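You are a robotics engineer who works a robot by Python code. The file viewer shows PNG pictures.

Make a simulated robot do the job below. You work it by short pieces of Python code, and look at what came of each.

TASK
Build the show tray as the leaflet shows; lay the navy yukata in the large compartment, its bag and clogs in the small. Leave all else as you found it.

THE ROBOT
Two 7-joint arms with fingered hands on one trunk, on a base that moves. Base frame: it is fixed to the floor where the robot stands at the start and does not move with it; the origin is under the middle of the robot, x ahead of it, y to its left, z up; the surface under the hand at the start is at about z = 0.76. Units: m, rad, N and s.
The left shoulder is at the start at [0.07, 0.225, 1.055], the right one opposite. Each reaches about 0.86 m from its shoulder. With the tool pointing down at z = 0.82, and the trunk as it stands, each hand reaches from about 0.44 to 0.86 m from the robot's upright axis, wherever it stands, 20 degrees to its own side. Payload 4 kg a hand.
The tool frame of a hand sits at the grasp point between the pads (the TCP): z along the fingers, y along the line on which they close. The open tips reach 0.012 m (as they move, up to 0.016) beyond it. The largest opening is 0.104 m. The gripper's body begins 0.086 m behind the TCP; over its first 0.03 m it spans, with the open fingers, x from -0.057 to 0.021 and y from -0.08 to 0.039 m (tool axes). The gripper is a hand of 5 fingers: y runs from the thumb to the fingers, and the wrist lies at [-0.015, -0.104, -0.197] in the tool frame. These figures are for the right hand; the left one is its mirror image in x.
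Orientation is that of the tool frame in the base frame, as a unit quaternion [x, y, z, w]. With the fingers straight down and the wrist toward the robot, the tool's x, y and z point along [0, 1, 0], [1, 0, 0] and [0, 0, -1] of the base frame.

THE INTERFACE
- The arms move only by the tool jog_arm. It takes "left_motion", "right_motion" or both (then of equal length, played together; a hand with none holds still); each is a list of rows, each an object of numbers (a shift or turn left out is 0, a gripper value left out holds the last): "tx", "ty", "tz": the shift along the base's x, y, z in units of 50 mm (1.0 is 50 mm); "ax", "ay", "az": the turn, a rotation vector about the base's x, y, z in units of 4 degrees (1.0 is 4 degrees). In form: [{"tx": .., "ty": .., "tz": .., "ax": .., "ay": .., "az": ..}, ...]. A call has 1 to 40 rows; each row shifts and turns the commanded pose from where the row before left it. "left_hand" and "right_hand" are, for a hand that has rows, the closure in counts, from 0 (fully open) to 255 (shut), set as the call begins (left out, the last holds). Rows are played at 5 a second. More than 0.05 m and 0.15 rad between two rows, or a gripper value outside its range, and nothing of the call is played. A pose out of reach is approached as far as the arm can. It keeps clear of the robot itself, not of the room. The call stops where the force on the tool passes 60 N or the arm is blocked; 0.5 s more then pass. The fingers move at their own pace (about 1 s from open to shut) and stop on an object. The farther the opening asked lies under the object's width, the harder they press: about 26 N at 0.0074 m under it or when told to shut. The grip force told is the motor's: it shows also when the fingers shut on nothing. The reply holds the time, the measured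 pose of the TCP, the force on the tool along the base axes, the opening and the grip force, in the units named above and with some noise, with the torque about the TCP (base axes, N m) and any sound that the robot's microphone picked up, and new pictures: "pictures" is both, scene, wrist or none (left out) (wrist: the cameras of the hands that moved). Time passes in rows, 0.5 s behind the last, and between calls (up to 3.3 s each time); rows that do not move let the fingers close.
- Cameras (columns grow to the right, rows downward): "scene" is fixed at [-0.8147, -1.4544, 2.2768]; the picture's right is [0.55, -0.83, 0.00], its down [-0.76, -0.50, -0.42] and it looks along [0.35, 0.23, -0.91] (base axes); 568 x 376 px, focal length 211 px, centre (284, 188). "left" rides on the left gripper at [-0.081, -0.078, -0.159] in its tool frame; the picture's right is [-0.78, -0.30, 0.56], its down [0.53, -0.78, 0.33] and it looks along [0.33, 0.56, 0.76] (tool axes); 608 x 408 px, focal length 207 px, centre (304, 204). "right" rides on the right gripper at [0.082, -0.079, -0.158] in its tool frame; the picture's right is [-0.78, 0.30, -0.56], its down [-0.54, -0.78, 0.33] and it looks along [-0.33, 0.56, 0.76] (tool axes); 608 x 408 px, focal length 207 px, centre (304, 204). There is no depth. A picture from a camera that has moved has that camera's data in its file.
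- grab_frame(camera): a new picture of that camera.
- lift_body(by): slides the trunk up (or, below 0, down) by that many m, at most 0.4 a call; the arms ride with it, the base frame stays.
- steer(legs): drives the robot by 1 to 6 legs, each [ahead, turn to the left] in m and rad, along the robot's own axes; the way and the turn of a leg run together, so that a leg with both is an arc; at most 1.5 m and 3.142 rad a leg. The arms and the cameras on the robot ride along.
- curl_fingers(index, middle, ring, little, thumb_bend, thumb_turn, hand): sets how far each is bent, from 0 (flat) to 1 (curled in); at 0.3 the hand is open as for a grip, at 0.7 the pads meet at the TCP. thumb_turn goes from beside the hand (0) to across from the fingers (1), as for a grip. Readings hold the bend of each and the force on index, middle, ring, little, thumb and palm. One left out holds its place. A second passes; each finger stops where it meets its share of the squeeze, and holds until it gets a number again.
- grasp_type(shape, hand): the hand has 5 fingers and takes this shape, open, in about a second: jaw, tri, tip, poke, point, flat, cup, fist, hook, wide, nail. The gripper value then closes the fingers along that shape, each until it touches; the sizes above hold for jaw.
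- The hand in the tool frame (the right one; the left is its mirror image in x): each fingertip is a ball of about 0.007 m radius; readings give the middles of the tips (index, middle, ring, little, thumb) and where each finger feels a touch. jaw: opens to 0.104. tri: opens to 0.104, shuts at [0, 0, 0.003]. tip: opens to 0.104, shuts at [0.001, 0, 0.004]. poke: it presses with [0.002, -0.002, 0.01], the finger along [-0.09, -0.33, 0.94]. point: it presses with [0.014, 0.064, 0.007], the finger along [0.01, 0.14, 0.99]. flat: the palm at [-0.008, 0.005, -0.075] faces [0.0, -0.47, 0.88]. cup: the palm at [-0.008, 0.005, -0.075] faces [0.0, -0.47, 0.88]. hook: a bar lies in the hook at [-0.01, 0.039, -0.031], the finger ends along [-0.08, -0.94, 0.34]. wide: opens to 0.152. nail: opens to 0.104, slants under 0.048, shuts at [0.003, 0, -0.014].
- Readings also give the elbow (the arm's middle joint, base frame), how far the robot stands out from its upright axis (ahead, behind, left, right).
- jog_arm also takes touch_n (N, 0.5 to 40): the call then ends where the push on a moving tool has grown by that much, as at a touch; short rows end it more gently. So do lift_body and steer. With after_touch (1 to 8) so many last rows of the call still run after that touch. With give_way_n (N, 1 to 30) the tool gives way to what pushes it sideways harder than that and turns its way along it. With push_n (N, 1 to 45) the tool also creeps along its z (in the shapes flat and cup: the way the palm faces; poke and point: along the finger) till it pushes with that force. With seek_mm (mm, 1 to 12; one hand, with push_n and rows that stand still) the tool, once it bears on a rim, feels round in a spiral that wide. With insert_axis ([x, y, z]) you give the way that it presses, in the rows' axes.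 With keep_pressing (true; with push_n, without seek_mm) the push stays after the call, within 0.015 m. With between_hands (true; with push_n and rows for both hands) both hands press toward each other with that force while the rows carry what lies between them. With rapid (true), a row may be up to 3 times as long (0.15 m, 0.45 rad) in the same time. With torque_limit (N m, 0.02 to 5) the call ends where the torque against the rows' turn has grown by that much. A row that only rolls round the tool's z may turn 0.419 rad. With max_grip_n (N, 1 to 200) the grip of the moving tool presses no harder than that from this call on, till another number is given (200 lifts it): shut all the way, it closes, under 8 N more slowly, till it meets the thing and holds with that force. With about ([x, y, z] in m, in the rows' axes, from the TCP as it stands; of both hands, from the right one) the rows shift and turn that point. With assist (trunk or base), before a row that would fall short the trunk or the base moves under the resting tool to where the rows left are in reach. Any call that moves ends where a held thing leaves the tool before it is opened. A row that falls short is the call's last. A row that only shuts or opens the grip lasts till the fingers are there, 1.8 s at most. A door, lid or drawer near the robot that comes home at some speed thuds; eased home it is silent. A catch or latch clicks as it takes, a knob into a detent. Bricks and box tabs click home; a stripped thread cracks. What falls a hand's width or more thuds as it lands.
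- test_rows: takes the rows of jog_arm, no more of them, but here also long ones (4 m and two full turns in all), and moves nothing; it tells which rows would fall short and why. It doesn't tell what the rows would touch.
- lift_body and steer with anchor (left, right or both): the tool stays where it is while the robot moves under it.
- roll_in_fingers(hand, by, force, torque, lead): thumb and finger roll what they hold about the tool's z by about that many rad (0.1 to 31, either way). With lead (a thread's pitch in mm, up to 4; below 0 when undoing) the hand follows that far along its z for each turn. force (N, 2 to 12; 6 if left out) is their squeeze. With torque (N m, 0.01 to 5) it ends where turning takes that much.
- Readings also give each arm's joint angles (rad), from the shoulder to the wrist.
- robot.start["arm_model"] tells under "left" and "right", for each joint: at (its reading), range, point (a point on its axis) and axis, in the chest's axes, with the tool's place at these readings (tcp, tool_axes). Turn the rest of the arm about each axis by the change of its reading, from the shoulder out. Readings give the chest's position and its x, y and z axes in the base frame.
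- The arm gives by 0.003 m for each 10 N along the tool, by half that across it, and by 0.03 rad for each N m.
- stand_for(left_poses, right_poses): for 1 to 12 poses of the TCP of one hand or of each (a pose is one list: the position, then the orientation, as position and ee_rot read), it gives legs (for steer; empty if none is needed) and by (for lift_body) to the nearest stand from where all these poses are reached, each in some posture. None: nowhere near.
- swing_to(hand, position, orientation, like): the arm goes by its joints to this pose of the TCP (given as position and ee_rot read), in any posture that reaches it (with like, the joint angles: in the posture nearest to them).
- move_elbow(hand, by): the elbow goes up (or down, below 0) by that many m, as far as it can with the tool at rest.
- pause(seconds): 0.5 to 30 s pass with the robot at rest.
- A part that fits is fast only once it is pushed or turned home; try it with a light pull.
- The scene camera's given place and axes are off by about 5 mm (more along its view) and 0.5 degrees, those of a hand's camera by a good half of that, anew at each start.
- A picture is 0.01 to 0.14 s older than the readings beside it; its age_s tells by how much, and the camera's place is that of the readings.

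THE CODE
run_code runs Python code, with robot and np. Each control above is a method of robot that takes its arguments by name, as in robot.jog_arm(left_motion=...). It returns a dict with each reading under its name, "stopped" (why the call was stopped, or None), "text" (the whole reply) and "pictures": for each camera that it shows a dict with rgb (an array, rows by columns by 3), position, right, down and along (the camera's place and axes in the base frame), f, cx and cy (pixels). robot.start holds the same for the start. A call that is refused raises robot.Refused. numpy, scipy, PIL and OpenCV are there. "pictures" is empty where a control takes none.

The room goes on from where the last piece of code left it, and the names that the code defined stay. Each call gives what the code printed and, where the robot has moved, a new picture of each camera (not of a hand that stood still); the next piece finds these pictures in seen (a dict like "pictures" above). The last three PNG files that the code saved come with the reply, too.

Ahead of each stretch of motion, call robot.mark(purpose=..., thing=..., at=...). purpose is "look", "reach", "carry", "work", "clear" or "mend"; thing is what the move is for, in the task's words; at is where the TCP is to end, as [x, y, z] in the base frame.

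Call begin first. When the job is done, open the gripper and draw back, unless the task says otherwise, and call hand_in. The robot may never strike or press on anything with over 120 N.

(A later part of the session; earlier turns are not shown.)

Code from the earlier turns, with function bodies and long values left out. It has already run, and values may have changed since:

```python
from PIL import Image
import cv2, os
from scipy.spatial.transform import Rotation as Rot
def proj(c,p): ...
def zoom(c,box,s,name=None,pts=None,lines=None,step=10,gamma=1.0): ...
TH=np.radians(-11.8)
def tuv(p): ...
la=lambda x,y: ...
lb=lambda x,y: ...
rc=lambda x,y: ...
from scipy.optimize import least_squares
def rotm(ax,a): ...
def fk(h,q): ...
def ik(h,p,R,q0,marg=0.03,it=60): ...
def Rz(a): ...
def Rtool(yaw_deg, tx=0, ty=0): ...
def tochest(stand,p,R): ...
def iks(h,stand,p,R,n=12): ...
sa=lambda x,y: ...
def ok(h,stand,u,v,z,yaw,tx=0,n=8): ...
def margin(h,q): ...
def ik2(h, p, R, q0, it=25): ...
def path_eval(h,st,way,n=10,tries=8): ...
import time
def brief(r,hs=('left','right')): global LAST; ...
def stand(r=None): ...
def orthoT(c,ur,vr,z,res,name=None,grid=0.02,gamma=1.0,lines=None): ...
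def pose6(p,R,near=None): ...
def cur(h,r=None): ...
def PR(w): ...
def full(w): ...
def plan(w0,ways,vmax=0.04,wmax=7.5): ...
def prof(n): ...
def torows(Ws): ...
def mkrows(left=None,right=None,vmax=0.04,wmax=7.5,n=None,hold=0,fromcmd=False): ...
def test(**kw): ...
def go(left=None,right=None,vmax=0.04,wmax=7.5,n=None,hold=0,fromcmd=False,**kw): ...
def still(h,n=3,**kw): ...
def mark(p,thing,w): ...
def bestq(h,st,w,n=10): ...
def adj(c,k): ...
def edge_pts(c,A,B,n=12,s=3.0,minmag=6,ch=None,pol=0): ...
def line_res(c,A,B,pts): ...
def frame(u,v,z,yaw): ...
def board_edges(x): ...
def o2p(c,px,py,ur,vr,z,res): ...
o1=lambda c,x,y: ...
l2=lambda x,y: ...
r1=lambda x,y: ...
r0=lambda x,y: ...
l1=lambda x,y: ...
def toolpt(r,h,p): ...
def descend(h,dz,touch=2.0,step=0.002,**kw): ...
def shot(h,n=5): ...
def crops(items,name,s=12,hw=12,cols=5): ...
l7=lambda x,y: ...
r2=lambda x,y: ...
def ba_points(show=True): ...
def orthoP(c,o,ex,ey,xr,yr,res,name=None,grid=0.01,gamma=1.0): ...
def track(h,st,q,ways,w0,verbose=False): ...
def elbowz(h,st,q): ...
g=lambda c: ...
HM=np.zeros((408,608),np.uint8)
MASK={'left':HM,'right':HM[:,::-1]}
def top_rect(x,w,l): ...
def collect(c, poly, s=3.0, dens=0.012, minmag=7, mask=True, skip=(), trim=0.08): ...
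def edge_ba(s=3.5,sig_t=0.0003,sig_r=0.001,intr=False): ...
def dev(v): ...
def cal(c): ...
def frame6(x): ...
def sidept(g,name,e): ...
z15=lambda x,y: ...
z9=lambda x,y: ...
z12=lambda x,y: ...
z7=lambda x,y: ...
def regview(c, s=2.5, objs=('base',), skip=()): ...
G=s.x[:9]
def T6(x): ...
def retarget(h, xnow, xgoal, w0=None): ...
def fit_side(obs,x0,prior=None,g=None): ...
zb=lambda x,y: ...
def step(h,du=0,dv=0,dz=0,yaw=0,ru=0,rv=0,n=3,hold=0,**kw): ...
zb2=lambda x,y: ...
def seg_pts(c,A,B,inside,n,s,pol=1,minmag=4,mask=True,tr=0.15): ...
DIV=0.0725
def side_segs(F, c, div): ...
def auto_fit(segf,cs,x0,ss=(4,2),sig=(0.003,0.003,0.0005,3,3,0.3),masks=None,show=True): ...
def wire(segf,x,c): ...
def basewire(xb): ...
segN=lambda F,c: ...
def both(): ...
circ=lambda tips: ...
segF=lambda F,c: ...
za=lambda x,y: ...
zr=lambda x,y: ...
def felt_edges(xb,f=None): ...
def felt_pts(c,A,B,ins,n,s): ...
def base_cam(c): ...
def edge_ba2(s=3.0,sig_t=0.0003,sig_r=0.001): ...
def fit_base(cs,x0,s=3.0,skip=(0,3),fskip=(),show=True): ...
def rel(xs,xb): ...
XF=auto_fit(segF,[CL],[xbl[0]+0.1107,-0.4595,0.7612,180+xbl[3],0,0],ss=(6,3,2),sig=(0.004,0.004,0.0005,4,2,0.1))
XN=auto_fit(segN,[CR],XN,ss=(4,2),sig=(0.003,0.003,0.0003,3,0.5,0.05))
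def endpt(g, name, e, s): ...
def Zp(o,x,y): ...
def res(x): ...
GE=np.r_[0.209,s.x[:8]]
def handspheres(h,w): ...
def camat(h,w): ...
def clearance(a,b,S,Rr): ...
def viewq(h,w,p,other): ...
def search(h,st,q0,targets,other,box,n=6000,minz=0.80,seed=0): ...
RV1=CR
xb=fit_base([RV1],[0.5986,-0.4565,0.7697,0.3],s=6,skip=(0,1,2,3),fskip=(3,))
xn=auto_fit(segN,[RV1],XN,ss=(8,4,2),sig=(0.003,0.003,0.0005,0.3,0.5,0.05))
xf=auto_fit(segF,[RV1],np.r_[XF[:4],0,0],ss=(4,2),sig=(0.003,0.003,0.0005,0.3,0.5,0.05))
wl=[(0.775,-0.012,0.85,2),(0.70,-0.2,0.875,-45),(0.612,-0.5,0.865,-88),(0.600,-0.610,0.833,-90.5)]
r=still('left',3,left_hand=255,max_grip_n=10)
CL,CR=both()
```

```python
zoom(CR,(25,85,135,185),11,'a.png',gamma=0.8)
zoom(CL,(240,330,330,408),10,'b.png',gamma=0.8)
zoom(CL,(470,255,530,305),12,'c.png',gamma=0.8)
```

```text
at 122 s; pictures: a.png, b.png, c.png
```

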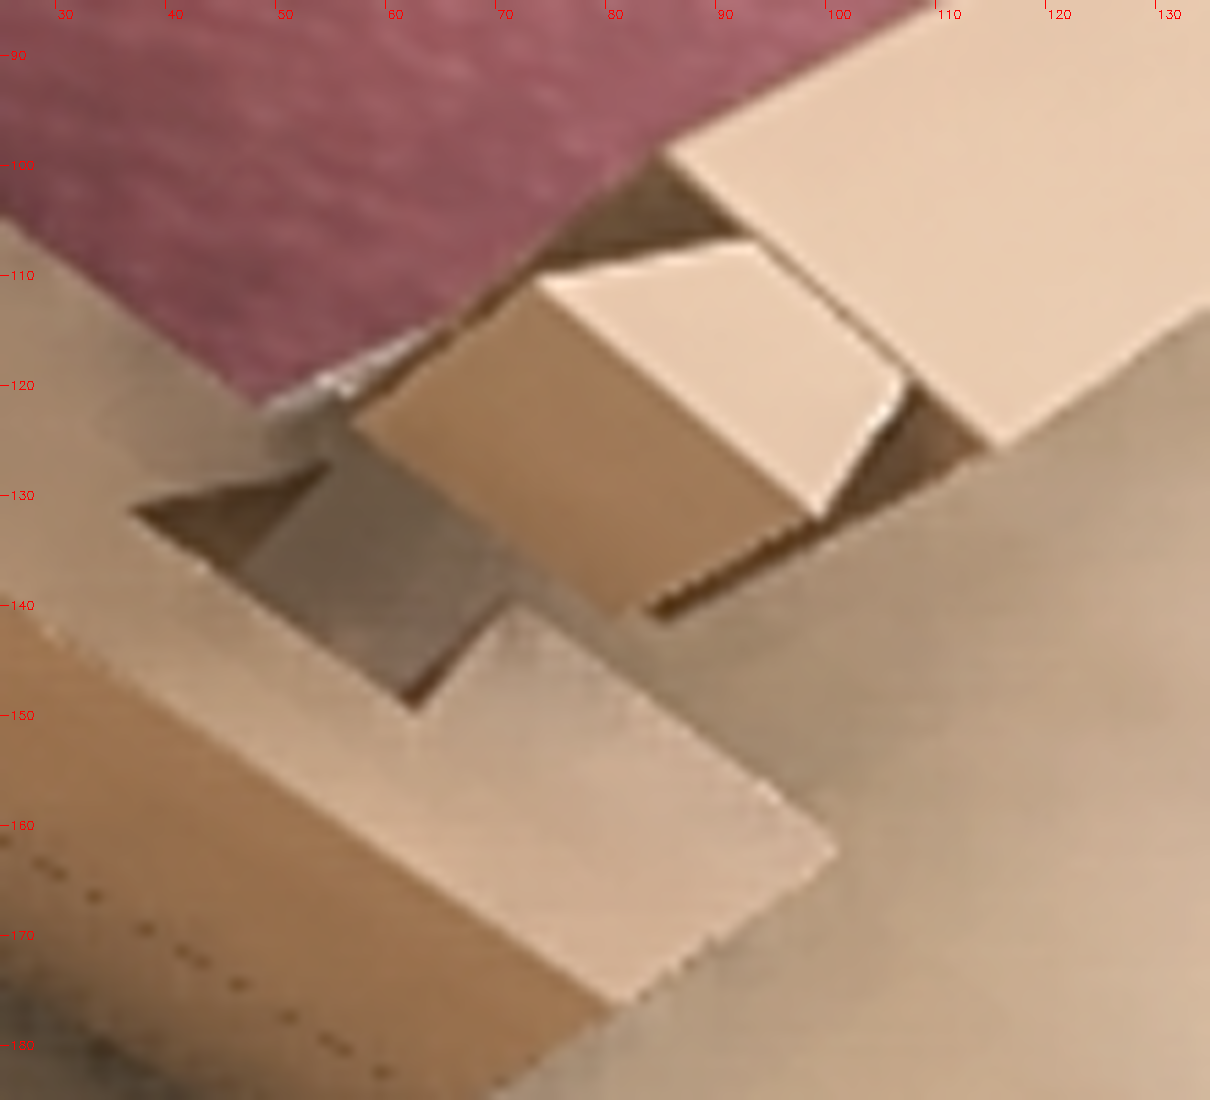

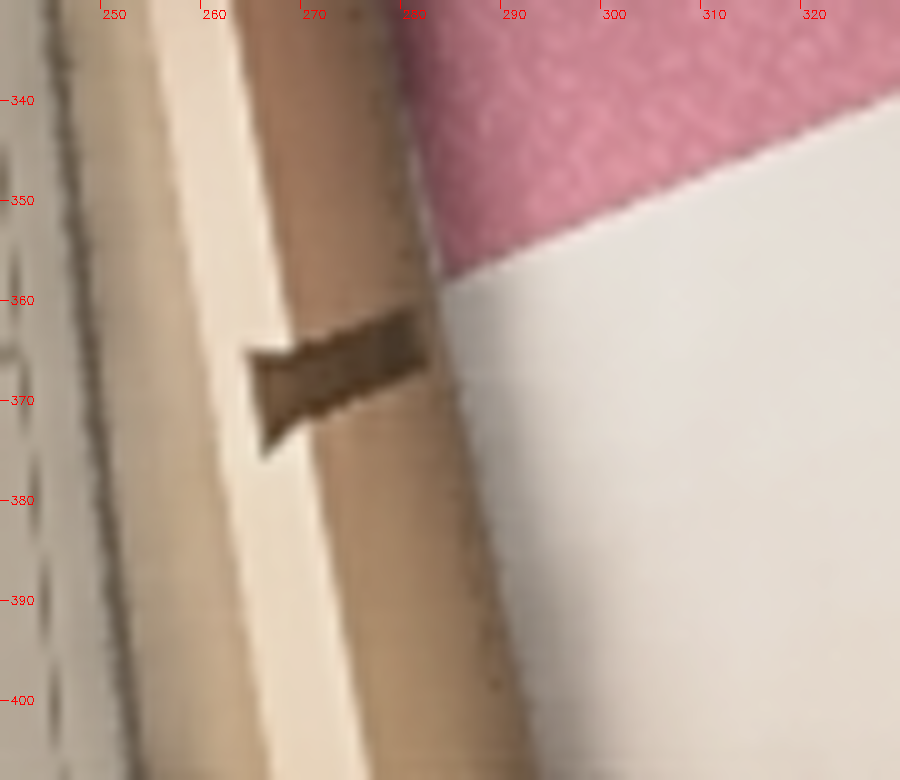

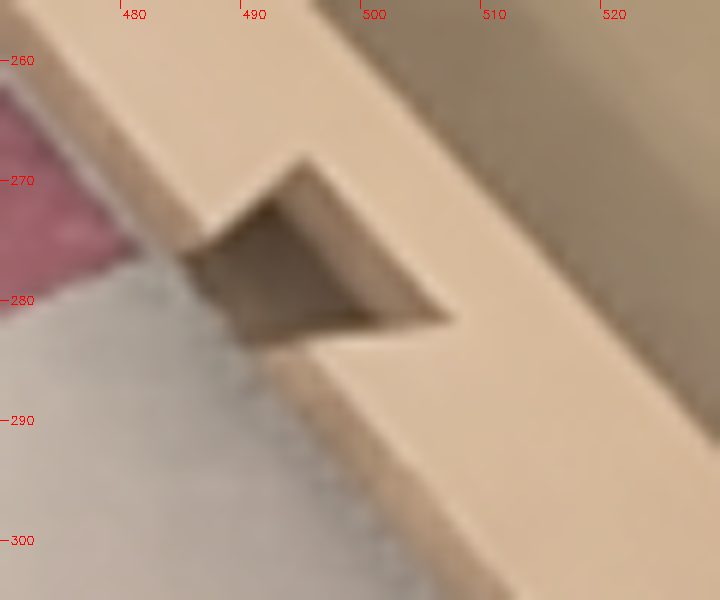

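```python
def sidept2(name,b,e):
    L,H,t,sc,wm,wb,dp,zb,wl=G
    return {'m':(t/2,b+e*wm/2,H),'k':(t/2-dp,b+e*wb/2,H),'l':(t/2,b+e*wl/2,zb)}[name]
def end_segs(F,c,g=None,tr=0.004):
    g=GE if g is None else g;Ls,H,t=g[:3];o=F(0,0,0);ea=F(1,0,0)-o;eb=F(0,1,0)-o;ez=F(0,0,1)-o;S=[]
    for s_ in (1,-1):
        S.append((F(s_*t/2,-Ls/2+tr,H),F(s_*t/2,Ls/2-tr,H),-s_*ea,22,0))
    return S
def joint(cams,pts,X0,free_geom=False,lines=True,occl=None,sigs=None,show=True):
    # X0: dict of 6-vectors for 'E','N','F'; pts: (cam index, part, local point function of g, pixel)
    sigs=sigs or {'E':(.01,.01,.01,10,10,10),'N':(.002,.002,.0005,.4,.15,.02),'F':(.002,.002,.0005,.4,.15,.02)}
    names=list(X0);x=np.r_[np.concatenate([X0[n] for n in names]),np.zeros(6*len(cams)),GE];x0=x.copy();no=6*len(names)
    sg=np.r_[np.concatenate([sigs[n] for n in names]),np.tile([.0004]*3+[.0012]*3,len(cams)),(np.array([.002,.0003,.0002,.0005,.0005,.0005,.001,.002,.0005]) if free_geom else np.full(9,1e-6))]
    L=[]
    def res(x,raw=False):
        C=[adj(c,x[no+6*j:no+6*j+6]) for j,c in enumerate(cams)];T={n:T6(x[6*i:6*i+6]) for i,n in enumerate(names)};g=x[-9:]
        rp=np.concatenate([proj(C[j],T[n][0]+T[n][1]@np.array(f(g)))-uv for j,n,f,uv in pts]) if pts else np.zeros(0)
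        rl=np.concatenate([line_res(C[j],T[n][0]+T[n][1]@a,T[n][0]+T[n][1]@b,p) for j,n,a,b,p in L]) if L else np.zeros(0)
        if raw: return rp,rl
        rob=lambda r:np.sign(r)*np.sqrt(np.log1p(r*r/3)*3)
        ex=[(x[6*names.index('N')+2]-x[6*names.index('F')+2])/0.0001] if 'N' in names and 'F' in names else []
        return np.r_[rob(rp/0.45),0.6*rob(rl/0.4),(x-x0)/sg,ex]
    sc=np.r_[np.tile([.001,.001,.001,.5,.5,.5],len(names)),np.full(6*len(cams)+9,.001)]
    if pts: x=least_squares(res,x,x_scale=sc).x
    if lines:
        for s_ in ((2.0,) if pts else (3.5,2.0)):
            L=[]
            for j,c in enumerate(cams):
                c2=adj(c,x[no+6*j:no+6*j+6])
                for i,n in enumerate(names):
                    o,Rm=T6(x[6*i:6*i+6]);sf={'E':lambda F,c:end_segs(F,c,x[-9:]),'N':segN,'F':segF}[n]
                    for A,B,ins,k,pol in sf(frame6(x[6*i:6*i+6]),c2):
                        if k<10 and pts: continue
                        p=seg_pts(c2,A,B,ins,k*2 if k>10 else k,s_,pol,minmag=6,tr=0.3 if k<=3 else 0.02,mask=False)
                        if len(p) and occl: p=p[[occl(j,n,q) for q in p]]
                        if len(p): L.append((j,n,Rm.T@(A-o),Rm.T@(B-o),p))
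            x=least_squares(res,x,x_scale=sc).x
    rp,rl=res(x,True);X={n:x[6*i:6*i+6] for i,n in enumerate(names)}
    if show:
        for n in names: print(n,X[n])
        print('cam',(x[no:-9]*1000).round(1),'pts rms %.2f'%(np.sqrt(np.mean(rp**2)) if len(rp) else 0),'lines',len(rl),'med %.2f'%(np.median(np.abs(rl)) if len(rl) else 0))
        if free_geom: print('Ls,H,t,lt,wt,wn,zb,wtb,ltb',(x[-9:]*1000).round(2));print(rp.round(1))
    return X,[adj(c,x[no+6*j:no+6*j+6]) for j,c in enumerate(cams)],x[-9:]
EP=lambda n,e,s:(lambda g:endpt(g,n,e,s));SP=lambda n,e:(lambda g:sidept(G,n,e));DP=lambda n,b,e:(lambda g:sidept2(n,b,e))
zr=lambda x,y:(25+x/11,85+y/11);za=lambda x,y:(370+x/10,140+y/10);zb=lambda x,y:(205+x/10,255+y/10);zc=lambda x,y:(470+x/12,255+y/12);zd=lambda x,y:(240+x/10,330+y/10)
pts=[(1,'E',EP('sh',-1,-1),zr(662,150)),(1,'E',EP('sh',-1,1),zr(1001,452)),(1,'E',EP('tt',-1,-1),zr(530,280)),(1,'E',EP('tt',-1,1),zr(822,522)),(1,'E',EP('nk',-1,-1),zr(755,238)),(1,'E',EP('nk',-1,1),zr(910,382)),
(1,'E',EP('tb',-1,-1),zr(348,424)),(1,'E',EP('tb',-1,1),zr(612,622)),(1,'E',EP('bb',-1,1),zr(662,625)),
(1,'N',SP('k_in',-1),zr(125,511)),(1,'N',SP('k_out',-1),zr(414,713)),(1,'N',SP('m_in',-1),zr(335,462)),(1,'N',SP('m_out',-1),zr(512,592)),(1,'N',SP('ti',-1),zr(843,850)),(1,'N',SP('to',-1),zr(622,1010)),
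(0,'E',EP('sh',-1,1),za(365,305)),(0,'E',EP('sh',-1,-1),za(465,402)),(0,'E',EP('tt',-1,1),za(454,268)),(0,'E',EP('tt',-1,-1),za(528,345)),(0,'E',EP('nk',-1,-1),za(437,372)),(0,'E',EP('nk',-1,1),za(397,328)),(0,'E',EP('bb',-1,-1),za(487,597)),
(0,'N',SP('k_in',-1),za(595,537)),(0,'N',SP('m_in',-1),za(520,568)),(0,'E',EP('sh',1,-1),zb(122,431)),(0,'E',EP('bb',1,-1),zb(378,458)),(0,'E',EP('tb',1,-1),zb(205,458)),
(0,'F',SP('k_in',1),zb(482,412)),(0,'F',SP('m_in',1),zb(520,380)),(0,'F',SP('l_in',1),zb(625,380)),
(0,'N',DP('k',-DIV,-1),zc(305,152)),(0,'N',DP('k',-DIV,1),zc(458,322)),(0,'N',DP('m',-DIV,-1),zc(205,233)),(0,'N',DP('m',-DIV,1),zc(300,343)),
(0,'F',DP('k',DIV,1),zd(245,348)),(0,'F',DP('k',DIV,-1),zd(263,463)),(0,'F',DP('m',DIV,1),zd(297,347)),(0,'F',DP('m',DIV,-1),zd(308,420))]
# far slot as the static right camera saw it before
for n,e in (('k_in',1),('k_out',1),('m_in',1),('m_out',1),('l_in',1),('l_out',1),('to',1)): pts.append((1,'F',SP(n,e),proj(RV1,frame6(xf)(*sidept(G,n,e)))+(np.array(zr(414,713))-proj(RV1,frame6(xn)(*sidept(G,'k_out',-1))))*0.5))
GE[0]=0.2100;GE[1]=G[1]
def occl(j,n,q):
    if j==0: return (not MASK['left'][int(q[1]),int(q[0])]) and (n=='E' or q[1]>(212 if n=='N' else 305))
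    return (q[0]<190) if n=='E' else (n=='N' and q[0]<100)
X,CC,g=joint([CL,CR],pts,{'E':np.array([0.599,-0.609,0.805,-90,0,0]),'N':np.r_[xn[:4],0,0],'F':np.r_[xf[:4],0,0]},free_geom=True,occl=occl)
def report(X,g,slot=-1,b=None):
    FE=frame6(X['E']);b=G[3] if b is None else b
    for n,e,sg in (('N',-1,1),('F',1,-1)):
        Fs=frame6(X[n]);m=tuv(Fs(G[2]/2,sg*slot*b,G[1]));t=tuv(FE(0,e*g[0]/2,g[6]));bb=tuv(FE(0,e*g[0]/2,0))
        print(n,'slot mouth',m,'tenon foot - mouth (u,v,z) mm',((t-m)*1000).round(1),'body foot',((bb-m)*1000).round(1))
report(X,g)
```

```text
E [  0.6025  -0.6074   0.8052 -87.5107   4.3316   6.5422]
N [ 0.4881 -0.4598  0.7609  0.3934  0.0075  0.0003]
F [  0.7098  -0.4584   0.7609 180.2394   0.0159   0.002 ]
cam [ 0.4 -0.1  0.7  0.4 -0.1  0.   0.2 -0.4 -0.2  0.1 -0.7  0. ] pts rms 0.35 lines 113 med 0.15
Ls,H,t,lt,wt,wn,zb,wtb,ltb [209.37  33.38  11.82   6.43   9.36   5.53  14.78   8.8    6.78]
[-0.2  0.1 -0.1  0.2 -0.  -0.2  0.2 -0.1  0.1 -0.1  0.5 -0.3  0.2  0.1  0.   0.2 -0.1  0.3 -0.4 -0.6  0.1 -0.2 -0.1  0.2 -0.5  0.1  0.3 -0.4 -0.  -0.   0.6
  0.1 -0.  -0.1  0.2  0.1  0.6 -0.1  0.2  0.3 -0.2  0.2  1.   0.6  0.5  0.1 -0.3 -0.5 -0.  -0.4 -1.4  0.3  1.   0.2 -0.2  0.7 -0.6  0.3  0.2  0.4 -0.4 -0.1
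 -0.8 -0.2  0.2 -0.2 -0.2 -0.5 -0.1 -0.5  0.1 -0.2 -0.5 -0.1 -0.3  0.1 -0.1 -0.  -0.   0.  -0.1 -0.  -0.1  0.  -0.1  0.  -0.1  0.1  0.   0.1]
N slot mouth [ 0.495  -0.6103  0.7944] tenon foot - mouth (u,v,z) mm [ 1.9 -2.  13.6] body foot [ 3.5 -0.8 -1.1]
F slot mouth [ 0.7045 -0.609   0.7944] tenon foot - mouth (u,v,z) mm [ 0.3  4.  37.3] body foot [ 1.9  5.2 22.7]
at 122 s; pictures: none, as the robot has not moved
```

```python
GE=g.copy();GE[8]=GE[3];GE[6]=0.0140
def egoal(X,pitch,dzfoot,gap,dv=(0,0),b=None,slot=-1):
    b=G[3] if b is None else b
    mN=tuv(frame6(X['N'])(G[2]/2,slot*b,G[1]))+[0,dv[0],0];mF=tuv(frame6(X['F'])(G[2]/2,-slot*b,G[1]))+[0,dv[1],0]
    d=mF-mN;yaw=np.degrees(np.arctan2(d[1],d[0]));d[2]=0;L=np.linalg.norm(d);d/=L
    if gap is None: gap=(L-GE[0])/2
    c=mN+d*(gap+GE[0]/2*np.cos(np.radians(pitch)))+[0,0,dzfoot+GE[0]/2*np.sin(np.radians(pitch))]
    return np.r_[c,yaw-90,0,pitch]
def moveE(X,goal,**kw):
    w=retarget('left',X['E'],goal);w0=cur('left');r=go(left=[w],**kw)
    # where the piece should be now, if it rode with the hand
    p0,R0_=PR(w0);p1,R1_=PR(cur('left'));o,Rm=T6(X['E']);D=R1_@R0_.T
    return pose_from(p1+D@(o-p0),D@Rm,goal[3])
def pose_from(o,Rm,near):
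    a,ro,pi=Rot.from_matrix(Rz(-TH)@Rm).as_euler('ZYX',degrees=True);a+=360*round((near-a)/360);return np.r_[tuv(o),a,ro,pi]
goal=egoal(X,2.0,-0.004,0.001);print(goal)
xe=moveE(X,goal,vmax=0.004,wmax=1.5);print(xe)
CL,CR=both()
def views(X,CC,name='a.png',raw=False):
    def ew(c):
        F=frame6(X['E']);P=lambda *a:F(*endpt(GE,*a));L=[]
        for s_ in (1,-1):
            L+=[(P('sh',1,s_),P('sh',-1,s_))]
            for e in (1,-1): L+=[(P('sh',e,s_),P('bb',e,s_)),(P('tt',e,s_),P('tb',e,s_)),(P('tt',e,s_),P('nk',e,s_))]
        for e in (1,-1): L+=[(P('tt',e,1),P('tt',e,-1)),(P('tb',e,1),P('tb',e,-1))]
        return None if raw else [(a,b,(0,255,0)) for a,b in L]+wire(segN,X['N'],c)+wire(segF,X['F'],c)
    F=frame6(X['E']);ims=[]
    for c in CC:
        row=[]
        for e in (-1,1):
            a=proj(c,F(0,e*GE[0]/2,GE[1]*0.55));k=9 if not(c['hand']=='right' and e==-1) else 6;hw=630//k//2
            x0=int(np.clip(a[0]-hw,0,608-630//k));y0=int(np.clip(a[1]-hw,0,408-630//k))
            row.append(zoom(c,(x0,y0,x0+630//k,y0+630//k),k,gamma=0.8,lines=ew(c)))
        ims.append(np.hstack(row))
    Image.fromarray(np.vstack(ims)).save(name)
X2=dict(X);X2['E']=xe
views(X2,[CL,CR],'a.png');views(X2,[CL,CR],'b.png',raw=True)
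```

```text
[  0.6006  -0.6096   0.7941 -89.6613   0.       2.    ]
t 123.8 stopped: None
  left uvz [ 0.6007 -0.6095  0.8207] yaw -92.1 zax [-0.074 -0.074 -0.994] F [ 0.1 -0.2 -0.5] M [0.02 0.   0.  ] gap 0.0106 grip 9.5 ff [4.1, 4.2, 0.1, 0.0, 8.2, 0.0]
  > left_touch: [[-0.0087, 0.0065, 0.0041], [0.0081, 0.0059, 0.003], -, -, [-0.0007, -0.0051, 0.0031]]
  > left joints allow a turn about the tool's z of: [0.349, -1.745]
[  0.6019  -0.6105   0.7918 -89.3104  -0.1219   2.0216]
at 124 s; pictures: scene, left, a.png, b.png
```

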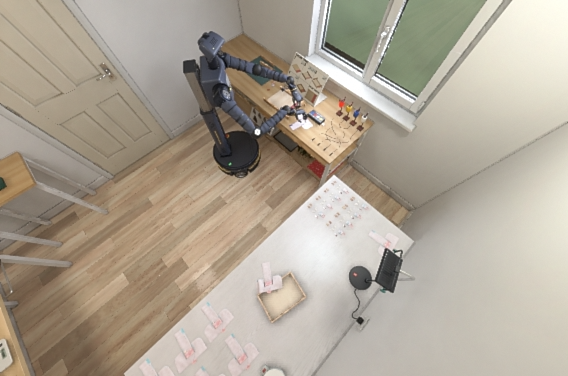

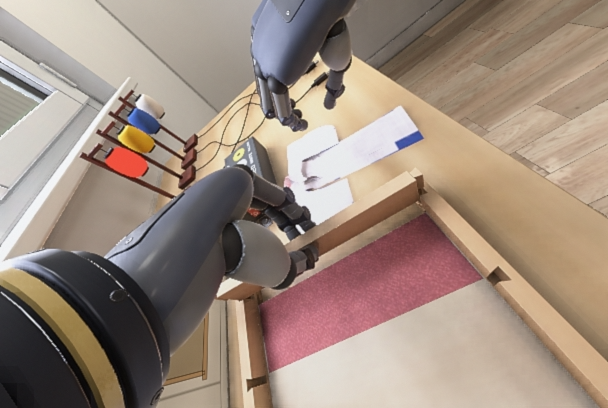

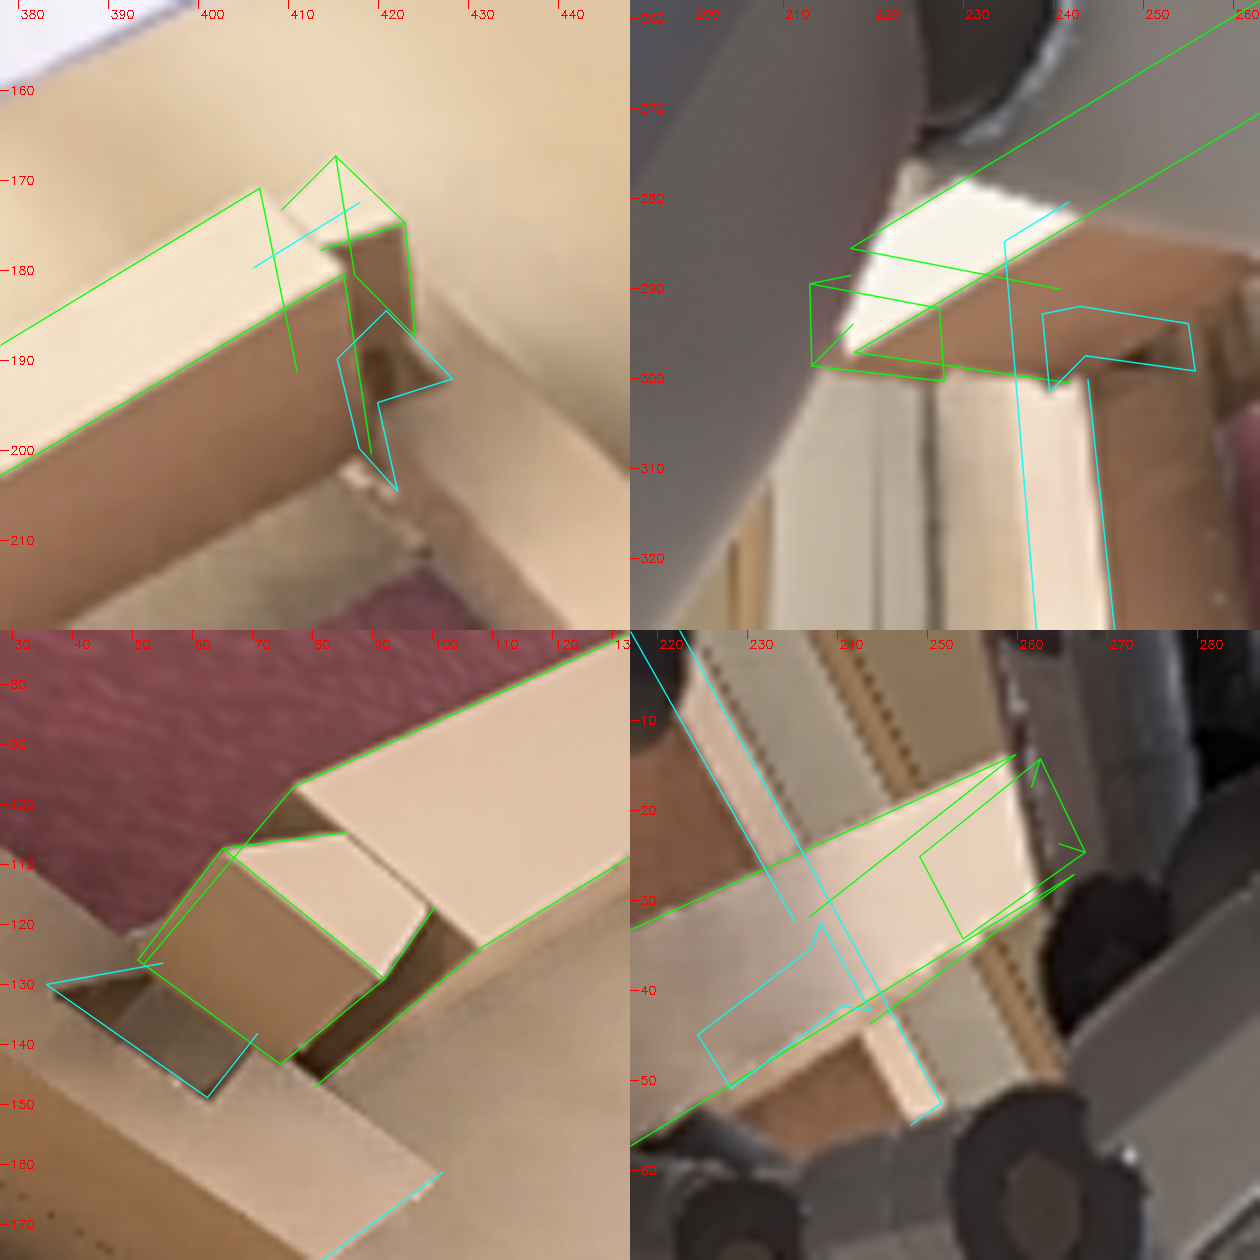

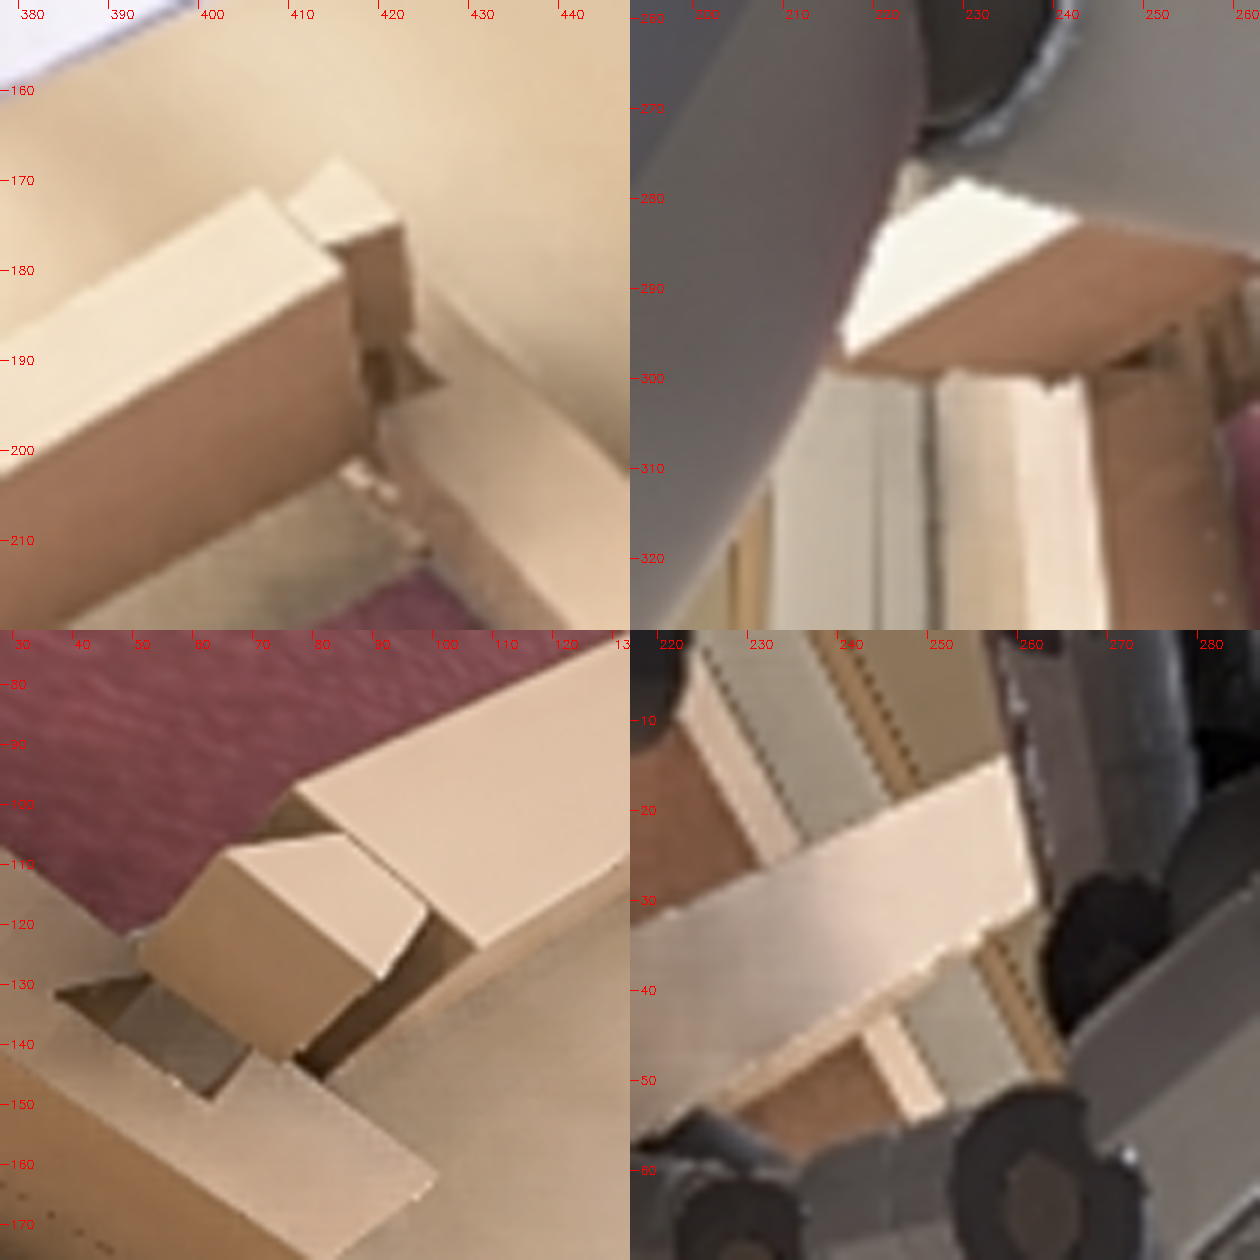

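```python
def end_edges(g):
    P=lambda *a:np.array(endpt(g,*a));L=[]
    for s_ in (1,-1):
        L+=[(P('sh',1,s_),P('sh',-1,s_),24),(P('bb',1,s_),P('bb',-1,s_),14)]
        for e in (1,-1): L+=[(P('sh',e,s_),P('bb',e,s_),5),(P('tt',e,s_),P('tb',e,s_),4),(P('tt',e,s_),P('nk',e,s_),2),(P('tb',e,s_),P('nb',e,s_),1)]
    for e in (1,-1): L+=[(P('tt',e,1),P('tt',e,-1),3),(P('tb',e,1),P('tb',e,-1),3)]+[(P('sh',e,s_),P('nk',e,s_),1) for s_ in (1,-1)]
    return L
def side_edges(div,used=()):
    L_,H,t,sc,wm,wb,dp,zb,wl=G;A=np.array;S=[(A((-t/2,-L_/2,H)),A((-t/2,L_/2,H)),40),(A((t/2,-sc+.005,H)),A((t/2,div-.005,H)),int((div+sc)*110)),(A((t/2,div+.005,H)),A((t/2,sc-.005,H)),int((sc-div)*110))]
    for e in (1,-1): S+=[(A((-t/2,e*L_/2,H)),A((t/2,e*L_/2,H)),3),(A((t/2,e*(sc+.004),H)),A((t/2,e*L_/2,H)),3)]
    for b in (sc,-sc,div):
        if any(abs(b-x)<1e-4 for x in used): continue
        S.append((A((t/2-dp,b-wb/2,H)),A((t/2-dp,b+wb/2,H)),3))
        for e in (1,-1): S+=[(A((t/2-dp,b+e*wb/2,H)),A((t/2,b+e*wm/2,H)),2),(A((t/2,b+e*wm/2,H)),A((t/2,b+e*wl/2,zb)),3)]
    return S
def boxes_of(n,g):
    if n in 'NF': return [((-G[2]/2,-G[0]/2,0),(G[2]/2,G[0]/2,G[1]))]
    Ls,H,t,lt,wt,wn,zb=g[:7];return [((-t/2,-Ls/2,0),(t/2,Ls/2,H)),((-wn/2,-Ls/2-lt,zb),(wn/2,Ls/2+lt,H))]+[((-wt/2+.0006,min(e*(Ls/2+lt*.65),e*(Ls/2+lt)),zb),(wt/2-.0006,max(e*(Ls/2+lt*.65),e*(Ls/2+lt)),H)) for e in (1,-1)]
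def hit(o,Rm,lo,hi,a,b,grow):
    a=Rm.T@(a-o);d=Rm.T@(b-o)-a;lo=np.array(lo)-grow;hi=np.array(hi)+grow;d=np.where(np.abs(d)<1e-9,1e-9,d)
    t1=(lo-a)/d;t2=(hi-a)/d;tn=np.minimum(t1,t2).max();tf=np.maximum(t1,t2).min();return tn<tf and tn<1 and tf>0
HM2=np.zeros((408,608),np.uint8)
cv2.fillPoly(HM2,[np.array([(0,255),(50,243),(105,250),(140,215),(200,175),(240,160),(275,172),(300,192),(320,215),(320,238),(300,246),(324,250),(322,270),(300,280),(288,292),(262,290),(228,280),(215,303),(175,360),(170,408),(0,408)])],1)
MASK2={'left':HM2,'right':HM[:,::-1]}
def track3(cams,X0,geo,ss=(3.0,1.8),sigs=None,used={},show=True,hands=None,minmag=5):
    names=list(X0);no=6*len(names);x=np.r_[np.concatenate([X0[n] for n in names]),np.zeros(6*len(cams))];x0=x.copy()
    sg0={'E':(.002,.002,.002,1.5,1.5,1.5),'N':(.001,.001,.0003,.25,.1,.02),'F':(.001,.001,.0003,.25,.1,.02)};sg0.update(sigs or {})
    sg=np.r_[np.concatenate([sg0.get(n,(.001,.001,.0005,.3,.1,.1)) for n in names]),np.tile([.0005]*3+[.0015]*3,len(cams))]
    ED={n:(side_edges(-DIV if n=='N' else DIV,used.get(n,())) if n in 'NF' else end_edges(geo[n])) for n in names}
    HS={h:handspheres(h,cur(h)) for h in ('left','right')} if hands is None else hands
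    for s_ in ss:
        L=[];T={n:T6(x[6*i:6*i+6]) for i,n in enumerate(names)}
        for j,c in enumerate(cams):
            c=adj(c,x[no+6*j:no+6*j+6]);oth=HS['right' if c['hand']=='left' else 'left']
            for n in names:
                o,Rm=T[n]
                for a,b,k in ED[n]:
                    A,B=o+Rm@a,o+Rm@b;pts_=[]
                    for t in (np.arange(k)+1)/(k+1):
                        p=A+(B-A)*t
                        if (p-c['position'])@c['along']<0.03: continue
                        q=proj(c,p)
                        if not(6<q[0]<602 and 6<q[1]<402) or MASK2[c['hand']][int(q[1]),int(q[0])]: continue
                        if clearance(c['position'],p,*oth)<0.004: continue
                        if any(hit(*T[m],lo,hi,c['position'],p,-0.0003 if m==n else 0.0008) for m in names for lo,hi in boxes_of(m,geo.get(m))): continue
                        e=edge_pts(c,p,p+(B-A)*1e-2,n=1,s=s_,minmag=minmag)
                        if len(e): pts_.append(e[0])
                    if pts_: L.append((j,n,a,b,np.array(pts_)))
        def res(x,raw=False):
            C=[adj(c,x[no+6*j:no+6*j+6]) for j,c in enumerate(cams)];T={n:T6(x[6*i:6*i+6]) for i,n in enumerate(names)}
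            r=np.concatenate([line_res(C[j],T[n][0]+T[n][1]@a,T[n][0]+T[n][1]@b,p) for j,n,a,b,p in L])
            if raw: return r
            r=r/0.4;ex=[(x[6*names.index('N')+2]-x[6*names.index('F')+2])/0.0001] if 'N' in names and 'F' in names else []
            return np.r_[0.7*np.sign(r)*np.sqrt(np.log1p(r*r/1.5)*1.5),(x-x0)/sg,ex]
        x=least_squares(res,x,x_scale=np.r_[np.tile([.001,.001,.001,.5,.5,.5],len(names)),np.full(6*len(cams),.001)],max_nfev=12).x
    r=res(x,True);X={n:x[6*i:6*i+6] for i,n in enumerate(names)}
    if show:
        for n in names: print(n,X[n],[sum(len(p) for j,m,a,b,p in L if m==n and j==jj) for jj in range(len(cams))])
        print('cam',(x[no:]*1000).round(1),'med %.2f'%np.median(np.abs(r)))
    return X,[adj(c,x[no+6*j:no+6*j+6]) for j,c in enumerate(cams)]
t0=time.time()
X,CC=track3([CL,CR],X2,{'E':GE});report(X,GE);views(X,CC,'a.png');print(time.time()-t0)
```

```text
E [  0.6014  -0.6103   0.7929 -89.3453  -0.1082   1.9405] [55, 82]
N [ 0.4885 -0.4596  0.761   0.3215  0.0199  0.0011] [47, 15]
F [  0.7097  -0.4582   0.761  180.2463   0.0163   0.0038] [33, 11]
cam [ 0.5 -0.6  0.3  0.5 -0.4 -0.3 -0.1 -0.7  0.2 -0.4 -1.  -0.1] med 0.17
N slot mouth [ 0.4952 -0.6101  0.7944] tenon foot - mouth (u,v,z) mm [ 1.2 -1.4  8.9] body foot [ 1.6 -1.4 -5.1]
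F slot mouth [ 0.7045 -0.6088  0.7945] tenon foot - mouth (u,v,z) mm [ 1.1 -0.3 16. ] body foot [ 1.6 -0.3  2. ]
3.343634605407715
at 124 s; pictures: a.png
```

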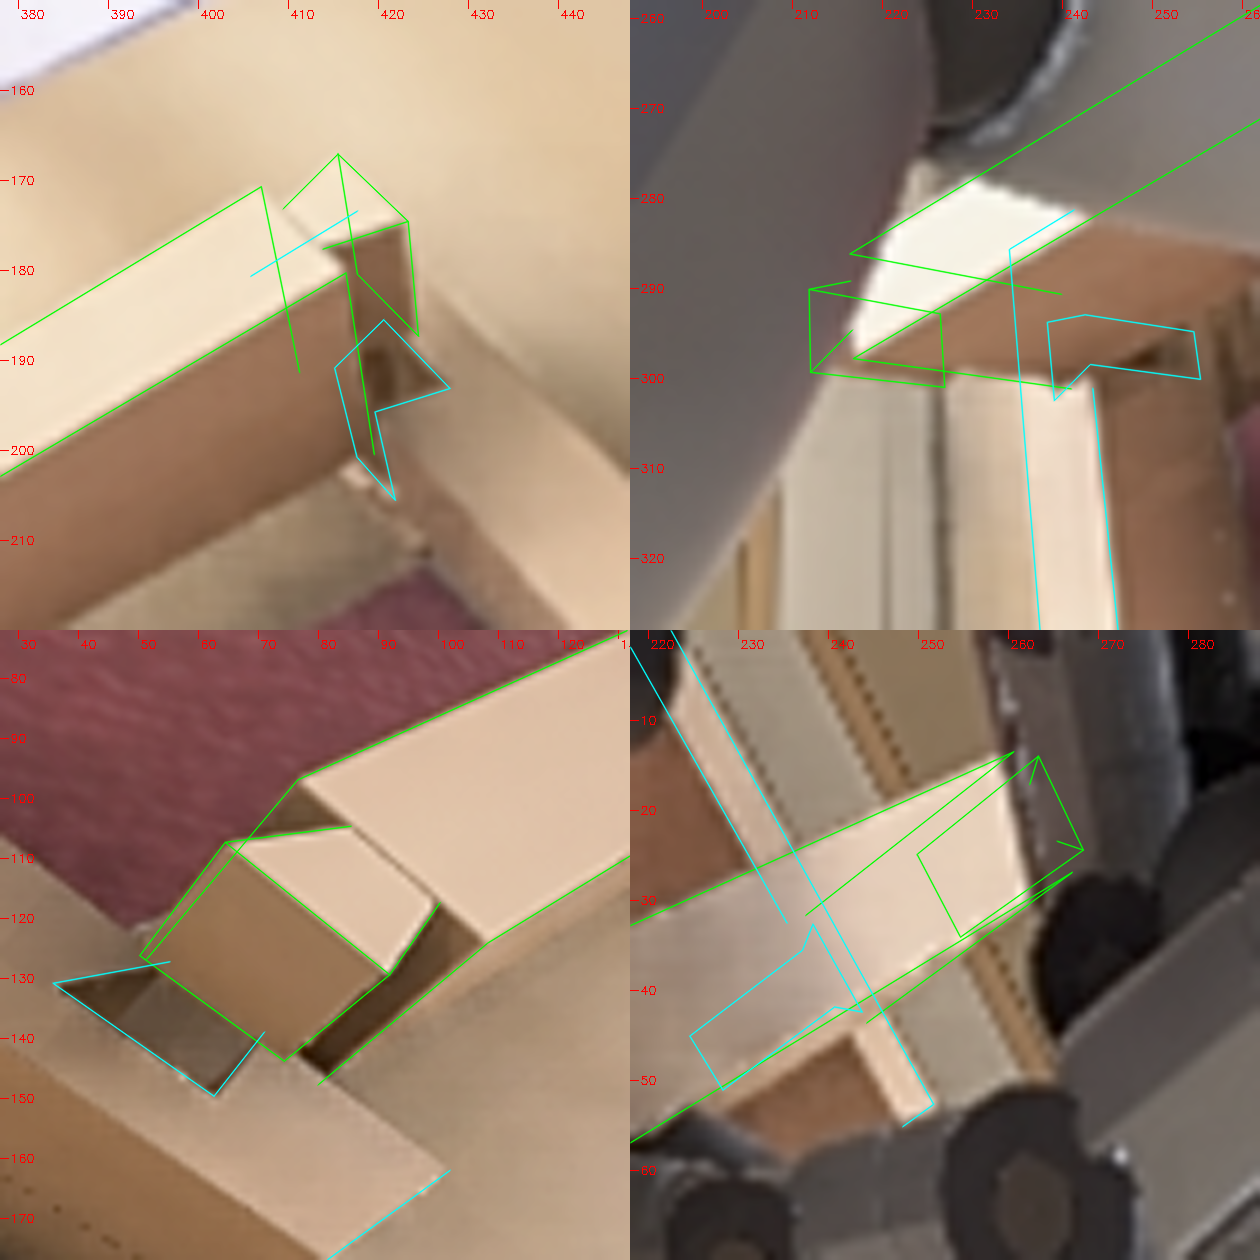

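```python
def nudge(X,geo=None,sigs=None,used={},name='a.png',rep=None,**kw):
    w0=cur('left');step('left',**kw)
    p0,R0_=PR(w0);p1,R1_=PR(cur('left'));o,Rm=T6(X['E']);D=R1_@R0_.T
    X2=dict(X);X2['E']=pose_from(p1+D@(o-p0),D@Rm,X['E'][3])
    CL,CR=both();X3,CC=track3([CL,CR],X2,geo or {'E':GE},sigs=sigs,used=used);report(X3,GE,**(rep or {}));views(X3,CC,name);return X3,CC
mark('work','right end of the show tray',(0.599,-0.609,0.79))
X,CC=nudge(X,du=-0.0021,dv=0.0008,yaw=-0.3,n=2)
```

```text
t 124.3 stopped: None
  left uvz [ 0.599  -0.6085  0.8222] yaw -92.7 zax [-0.076 -0.074 -0.994] F [-0.5  0.5 -0.1] M [0.02 0.02 0.02] gap 0.0106 grip 9.6 ff [4.1, 4.1, 0.0, 0.0, 8.2, 0.0]
  > left_touch: [[-0.0093, 0.0078, 0.0041], [0.0096, 0.0056, 0.003], -, -, [-0.0002, -0.0049, 0.0035]]
  > left joints allow a turn about the tool's z of: [0.349, -1.745]
E [  0.5993  -0.6094   0.7935 -89.6916  -0.1547   1.8294] [54, 85]
N [ 0.4876 -0.4598  0.7611  0.3534  0.0196  0.0002] [45, 15]
F [  0.7094  -0.4584   0.7611 180.2393   0.0225   0.005 ] [33, 8]
cam [ 0.2  0.   0.4 -0.4 -0.7  0.1 -0.1 -0.4  0.1 -0.9 -0.6  0.2] med 0.13
N slot mouth [ 0.4944 -0.6103  0.7945] tenon foot - mouth (u,v,z) mm [-0.2  0.4  9.6] body foot [ 0.3  0.3 -4.4]
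F slot mouth [ 0.7042 -0.6089  0.7946] tenon foot - mouth (u,v,z) mm [-0.7  0.1 16.2] body foot [-0.2  0.1  2.2]
at 124 s; pictures: scene, a.png
```

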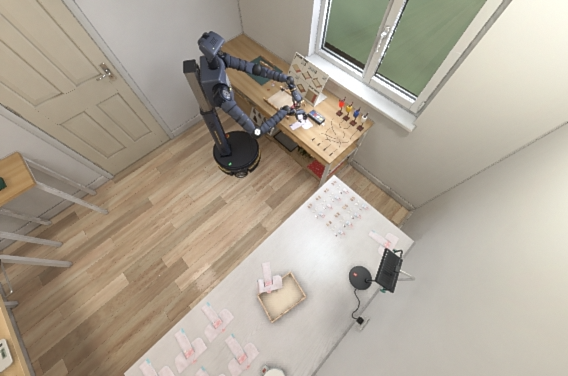

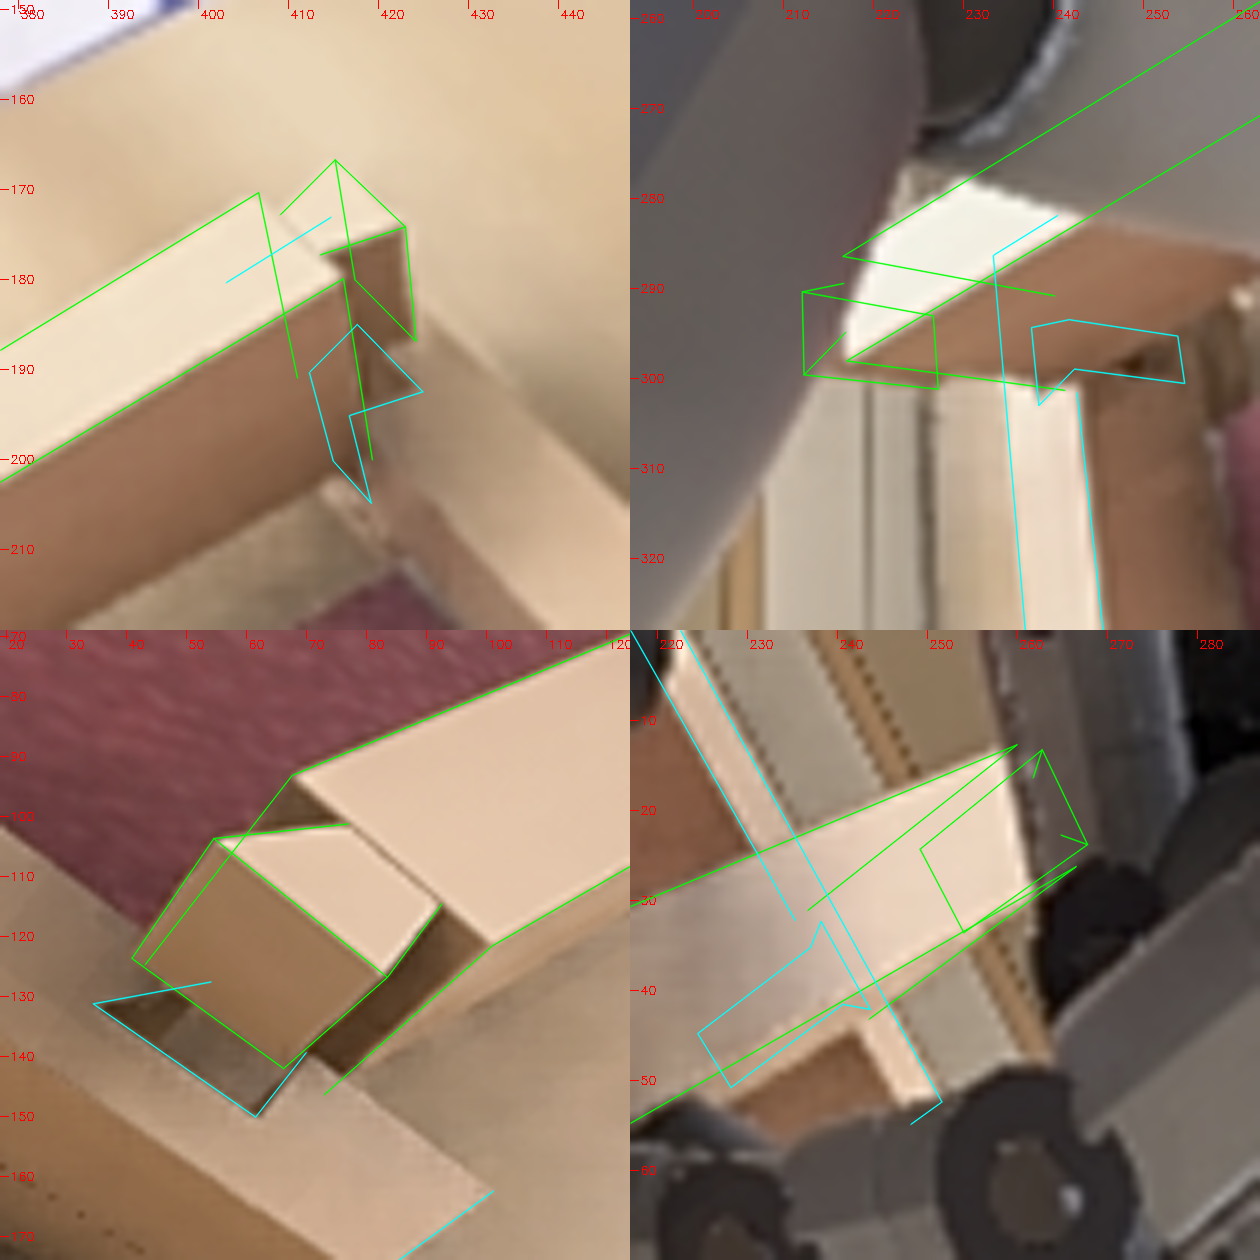

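```python
X,CC=nudge(X,dz=-0.006,rv=1.6,dv=-0.0002,n=4,touch_n=2)
```

```text
t 125.6 stopped: None
  left uvz [ 0.5978 -0.6084  0.8168] yaw -92.4 zax [-0.101 -0.07  -0.992] F [ 0.4 -0.8 -0.9] M [-0.03  0.04  0.01] gap 0.0105 grip 10.5 ff [4.2, 4.2, 0.0, 0.1, 8.2, 0.1]
  > left_touch: [[-0.0088, 0.0069, 0.0045], [0.0095, 0.0075, 0.0036], -, -, [-0.0002, -0.0054, 0.0028]]
  > left joints allow a turn about the tool's z of: [0.349, -1.745]
E [  0.5978  -0.609    0.7877 -89.9739   0.0107   0.5212] [57, 82]
N [ 0.4867 -0.4596  0.7612  0.1265  0.0245 -0.0009] [43, 15]
F [  0.7093  -0.4582   0.7612 180.2458   0.0257   0.0063] [33, 12]
cam [ 0.1  0.   0.7 -0.  -0.8  0.6 -0.1 -0.3 -0.1  0.2 -0.9 -0.4] med 0.16
N slot mouth [ 0.4929 -0.6101  0.7947] tenon foot - mouth (u,v,z) mm [0.1 1.1 6.1] body foot [ 0.2  1.1 -7.9]
F slot mouth [ 0.704  -0.6088  0.7947] tenon foot - mouth (u,v,z) mm [-1.7 -0.2  8. ] body foot [-1.6 -0.2 -6. ]
at 126 s; pictures: scene, left, a.png
```

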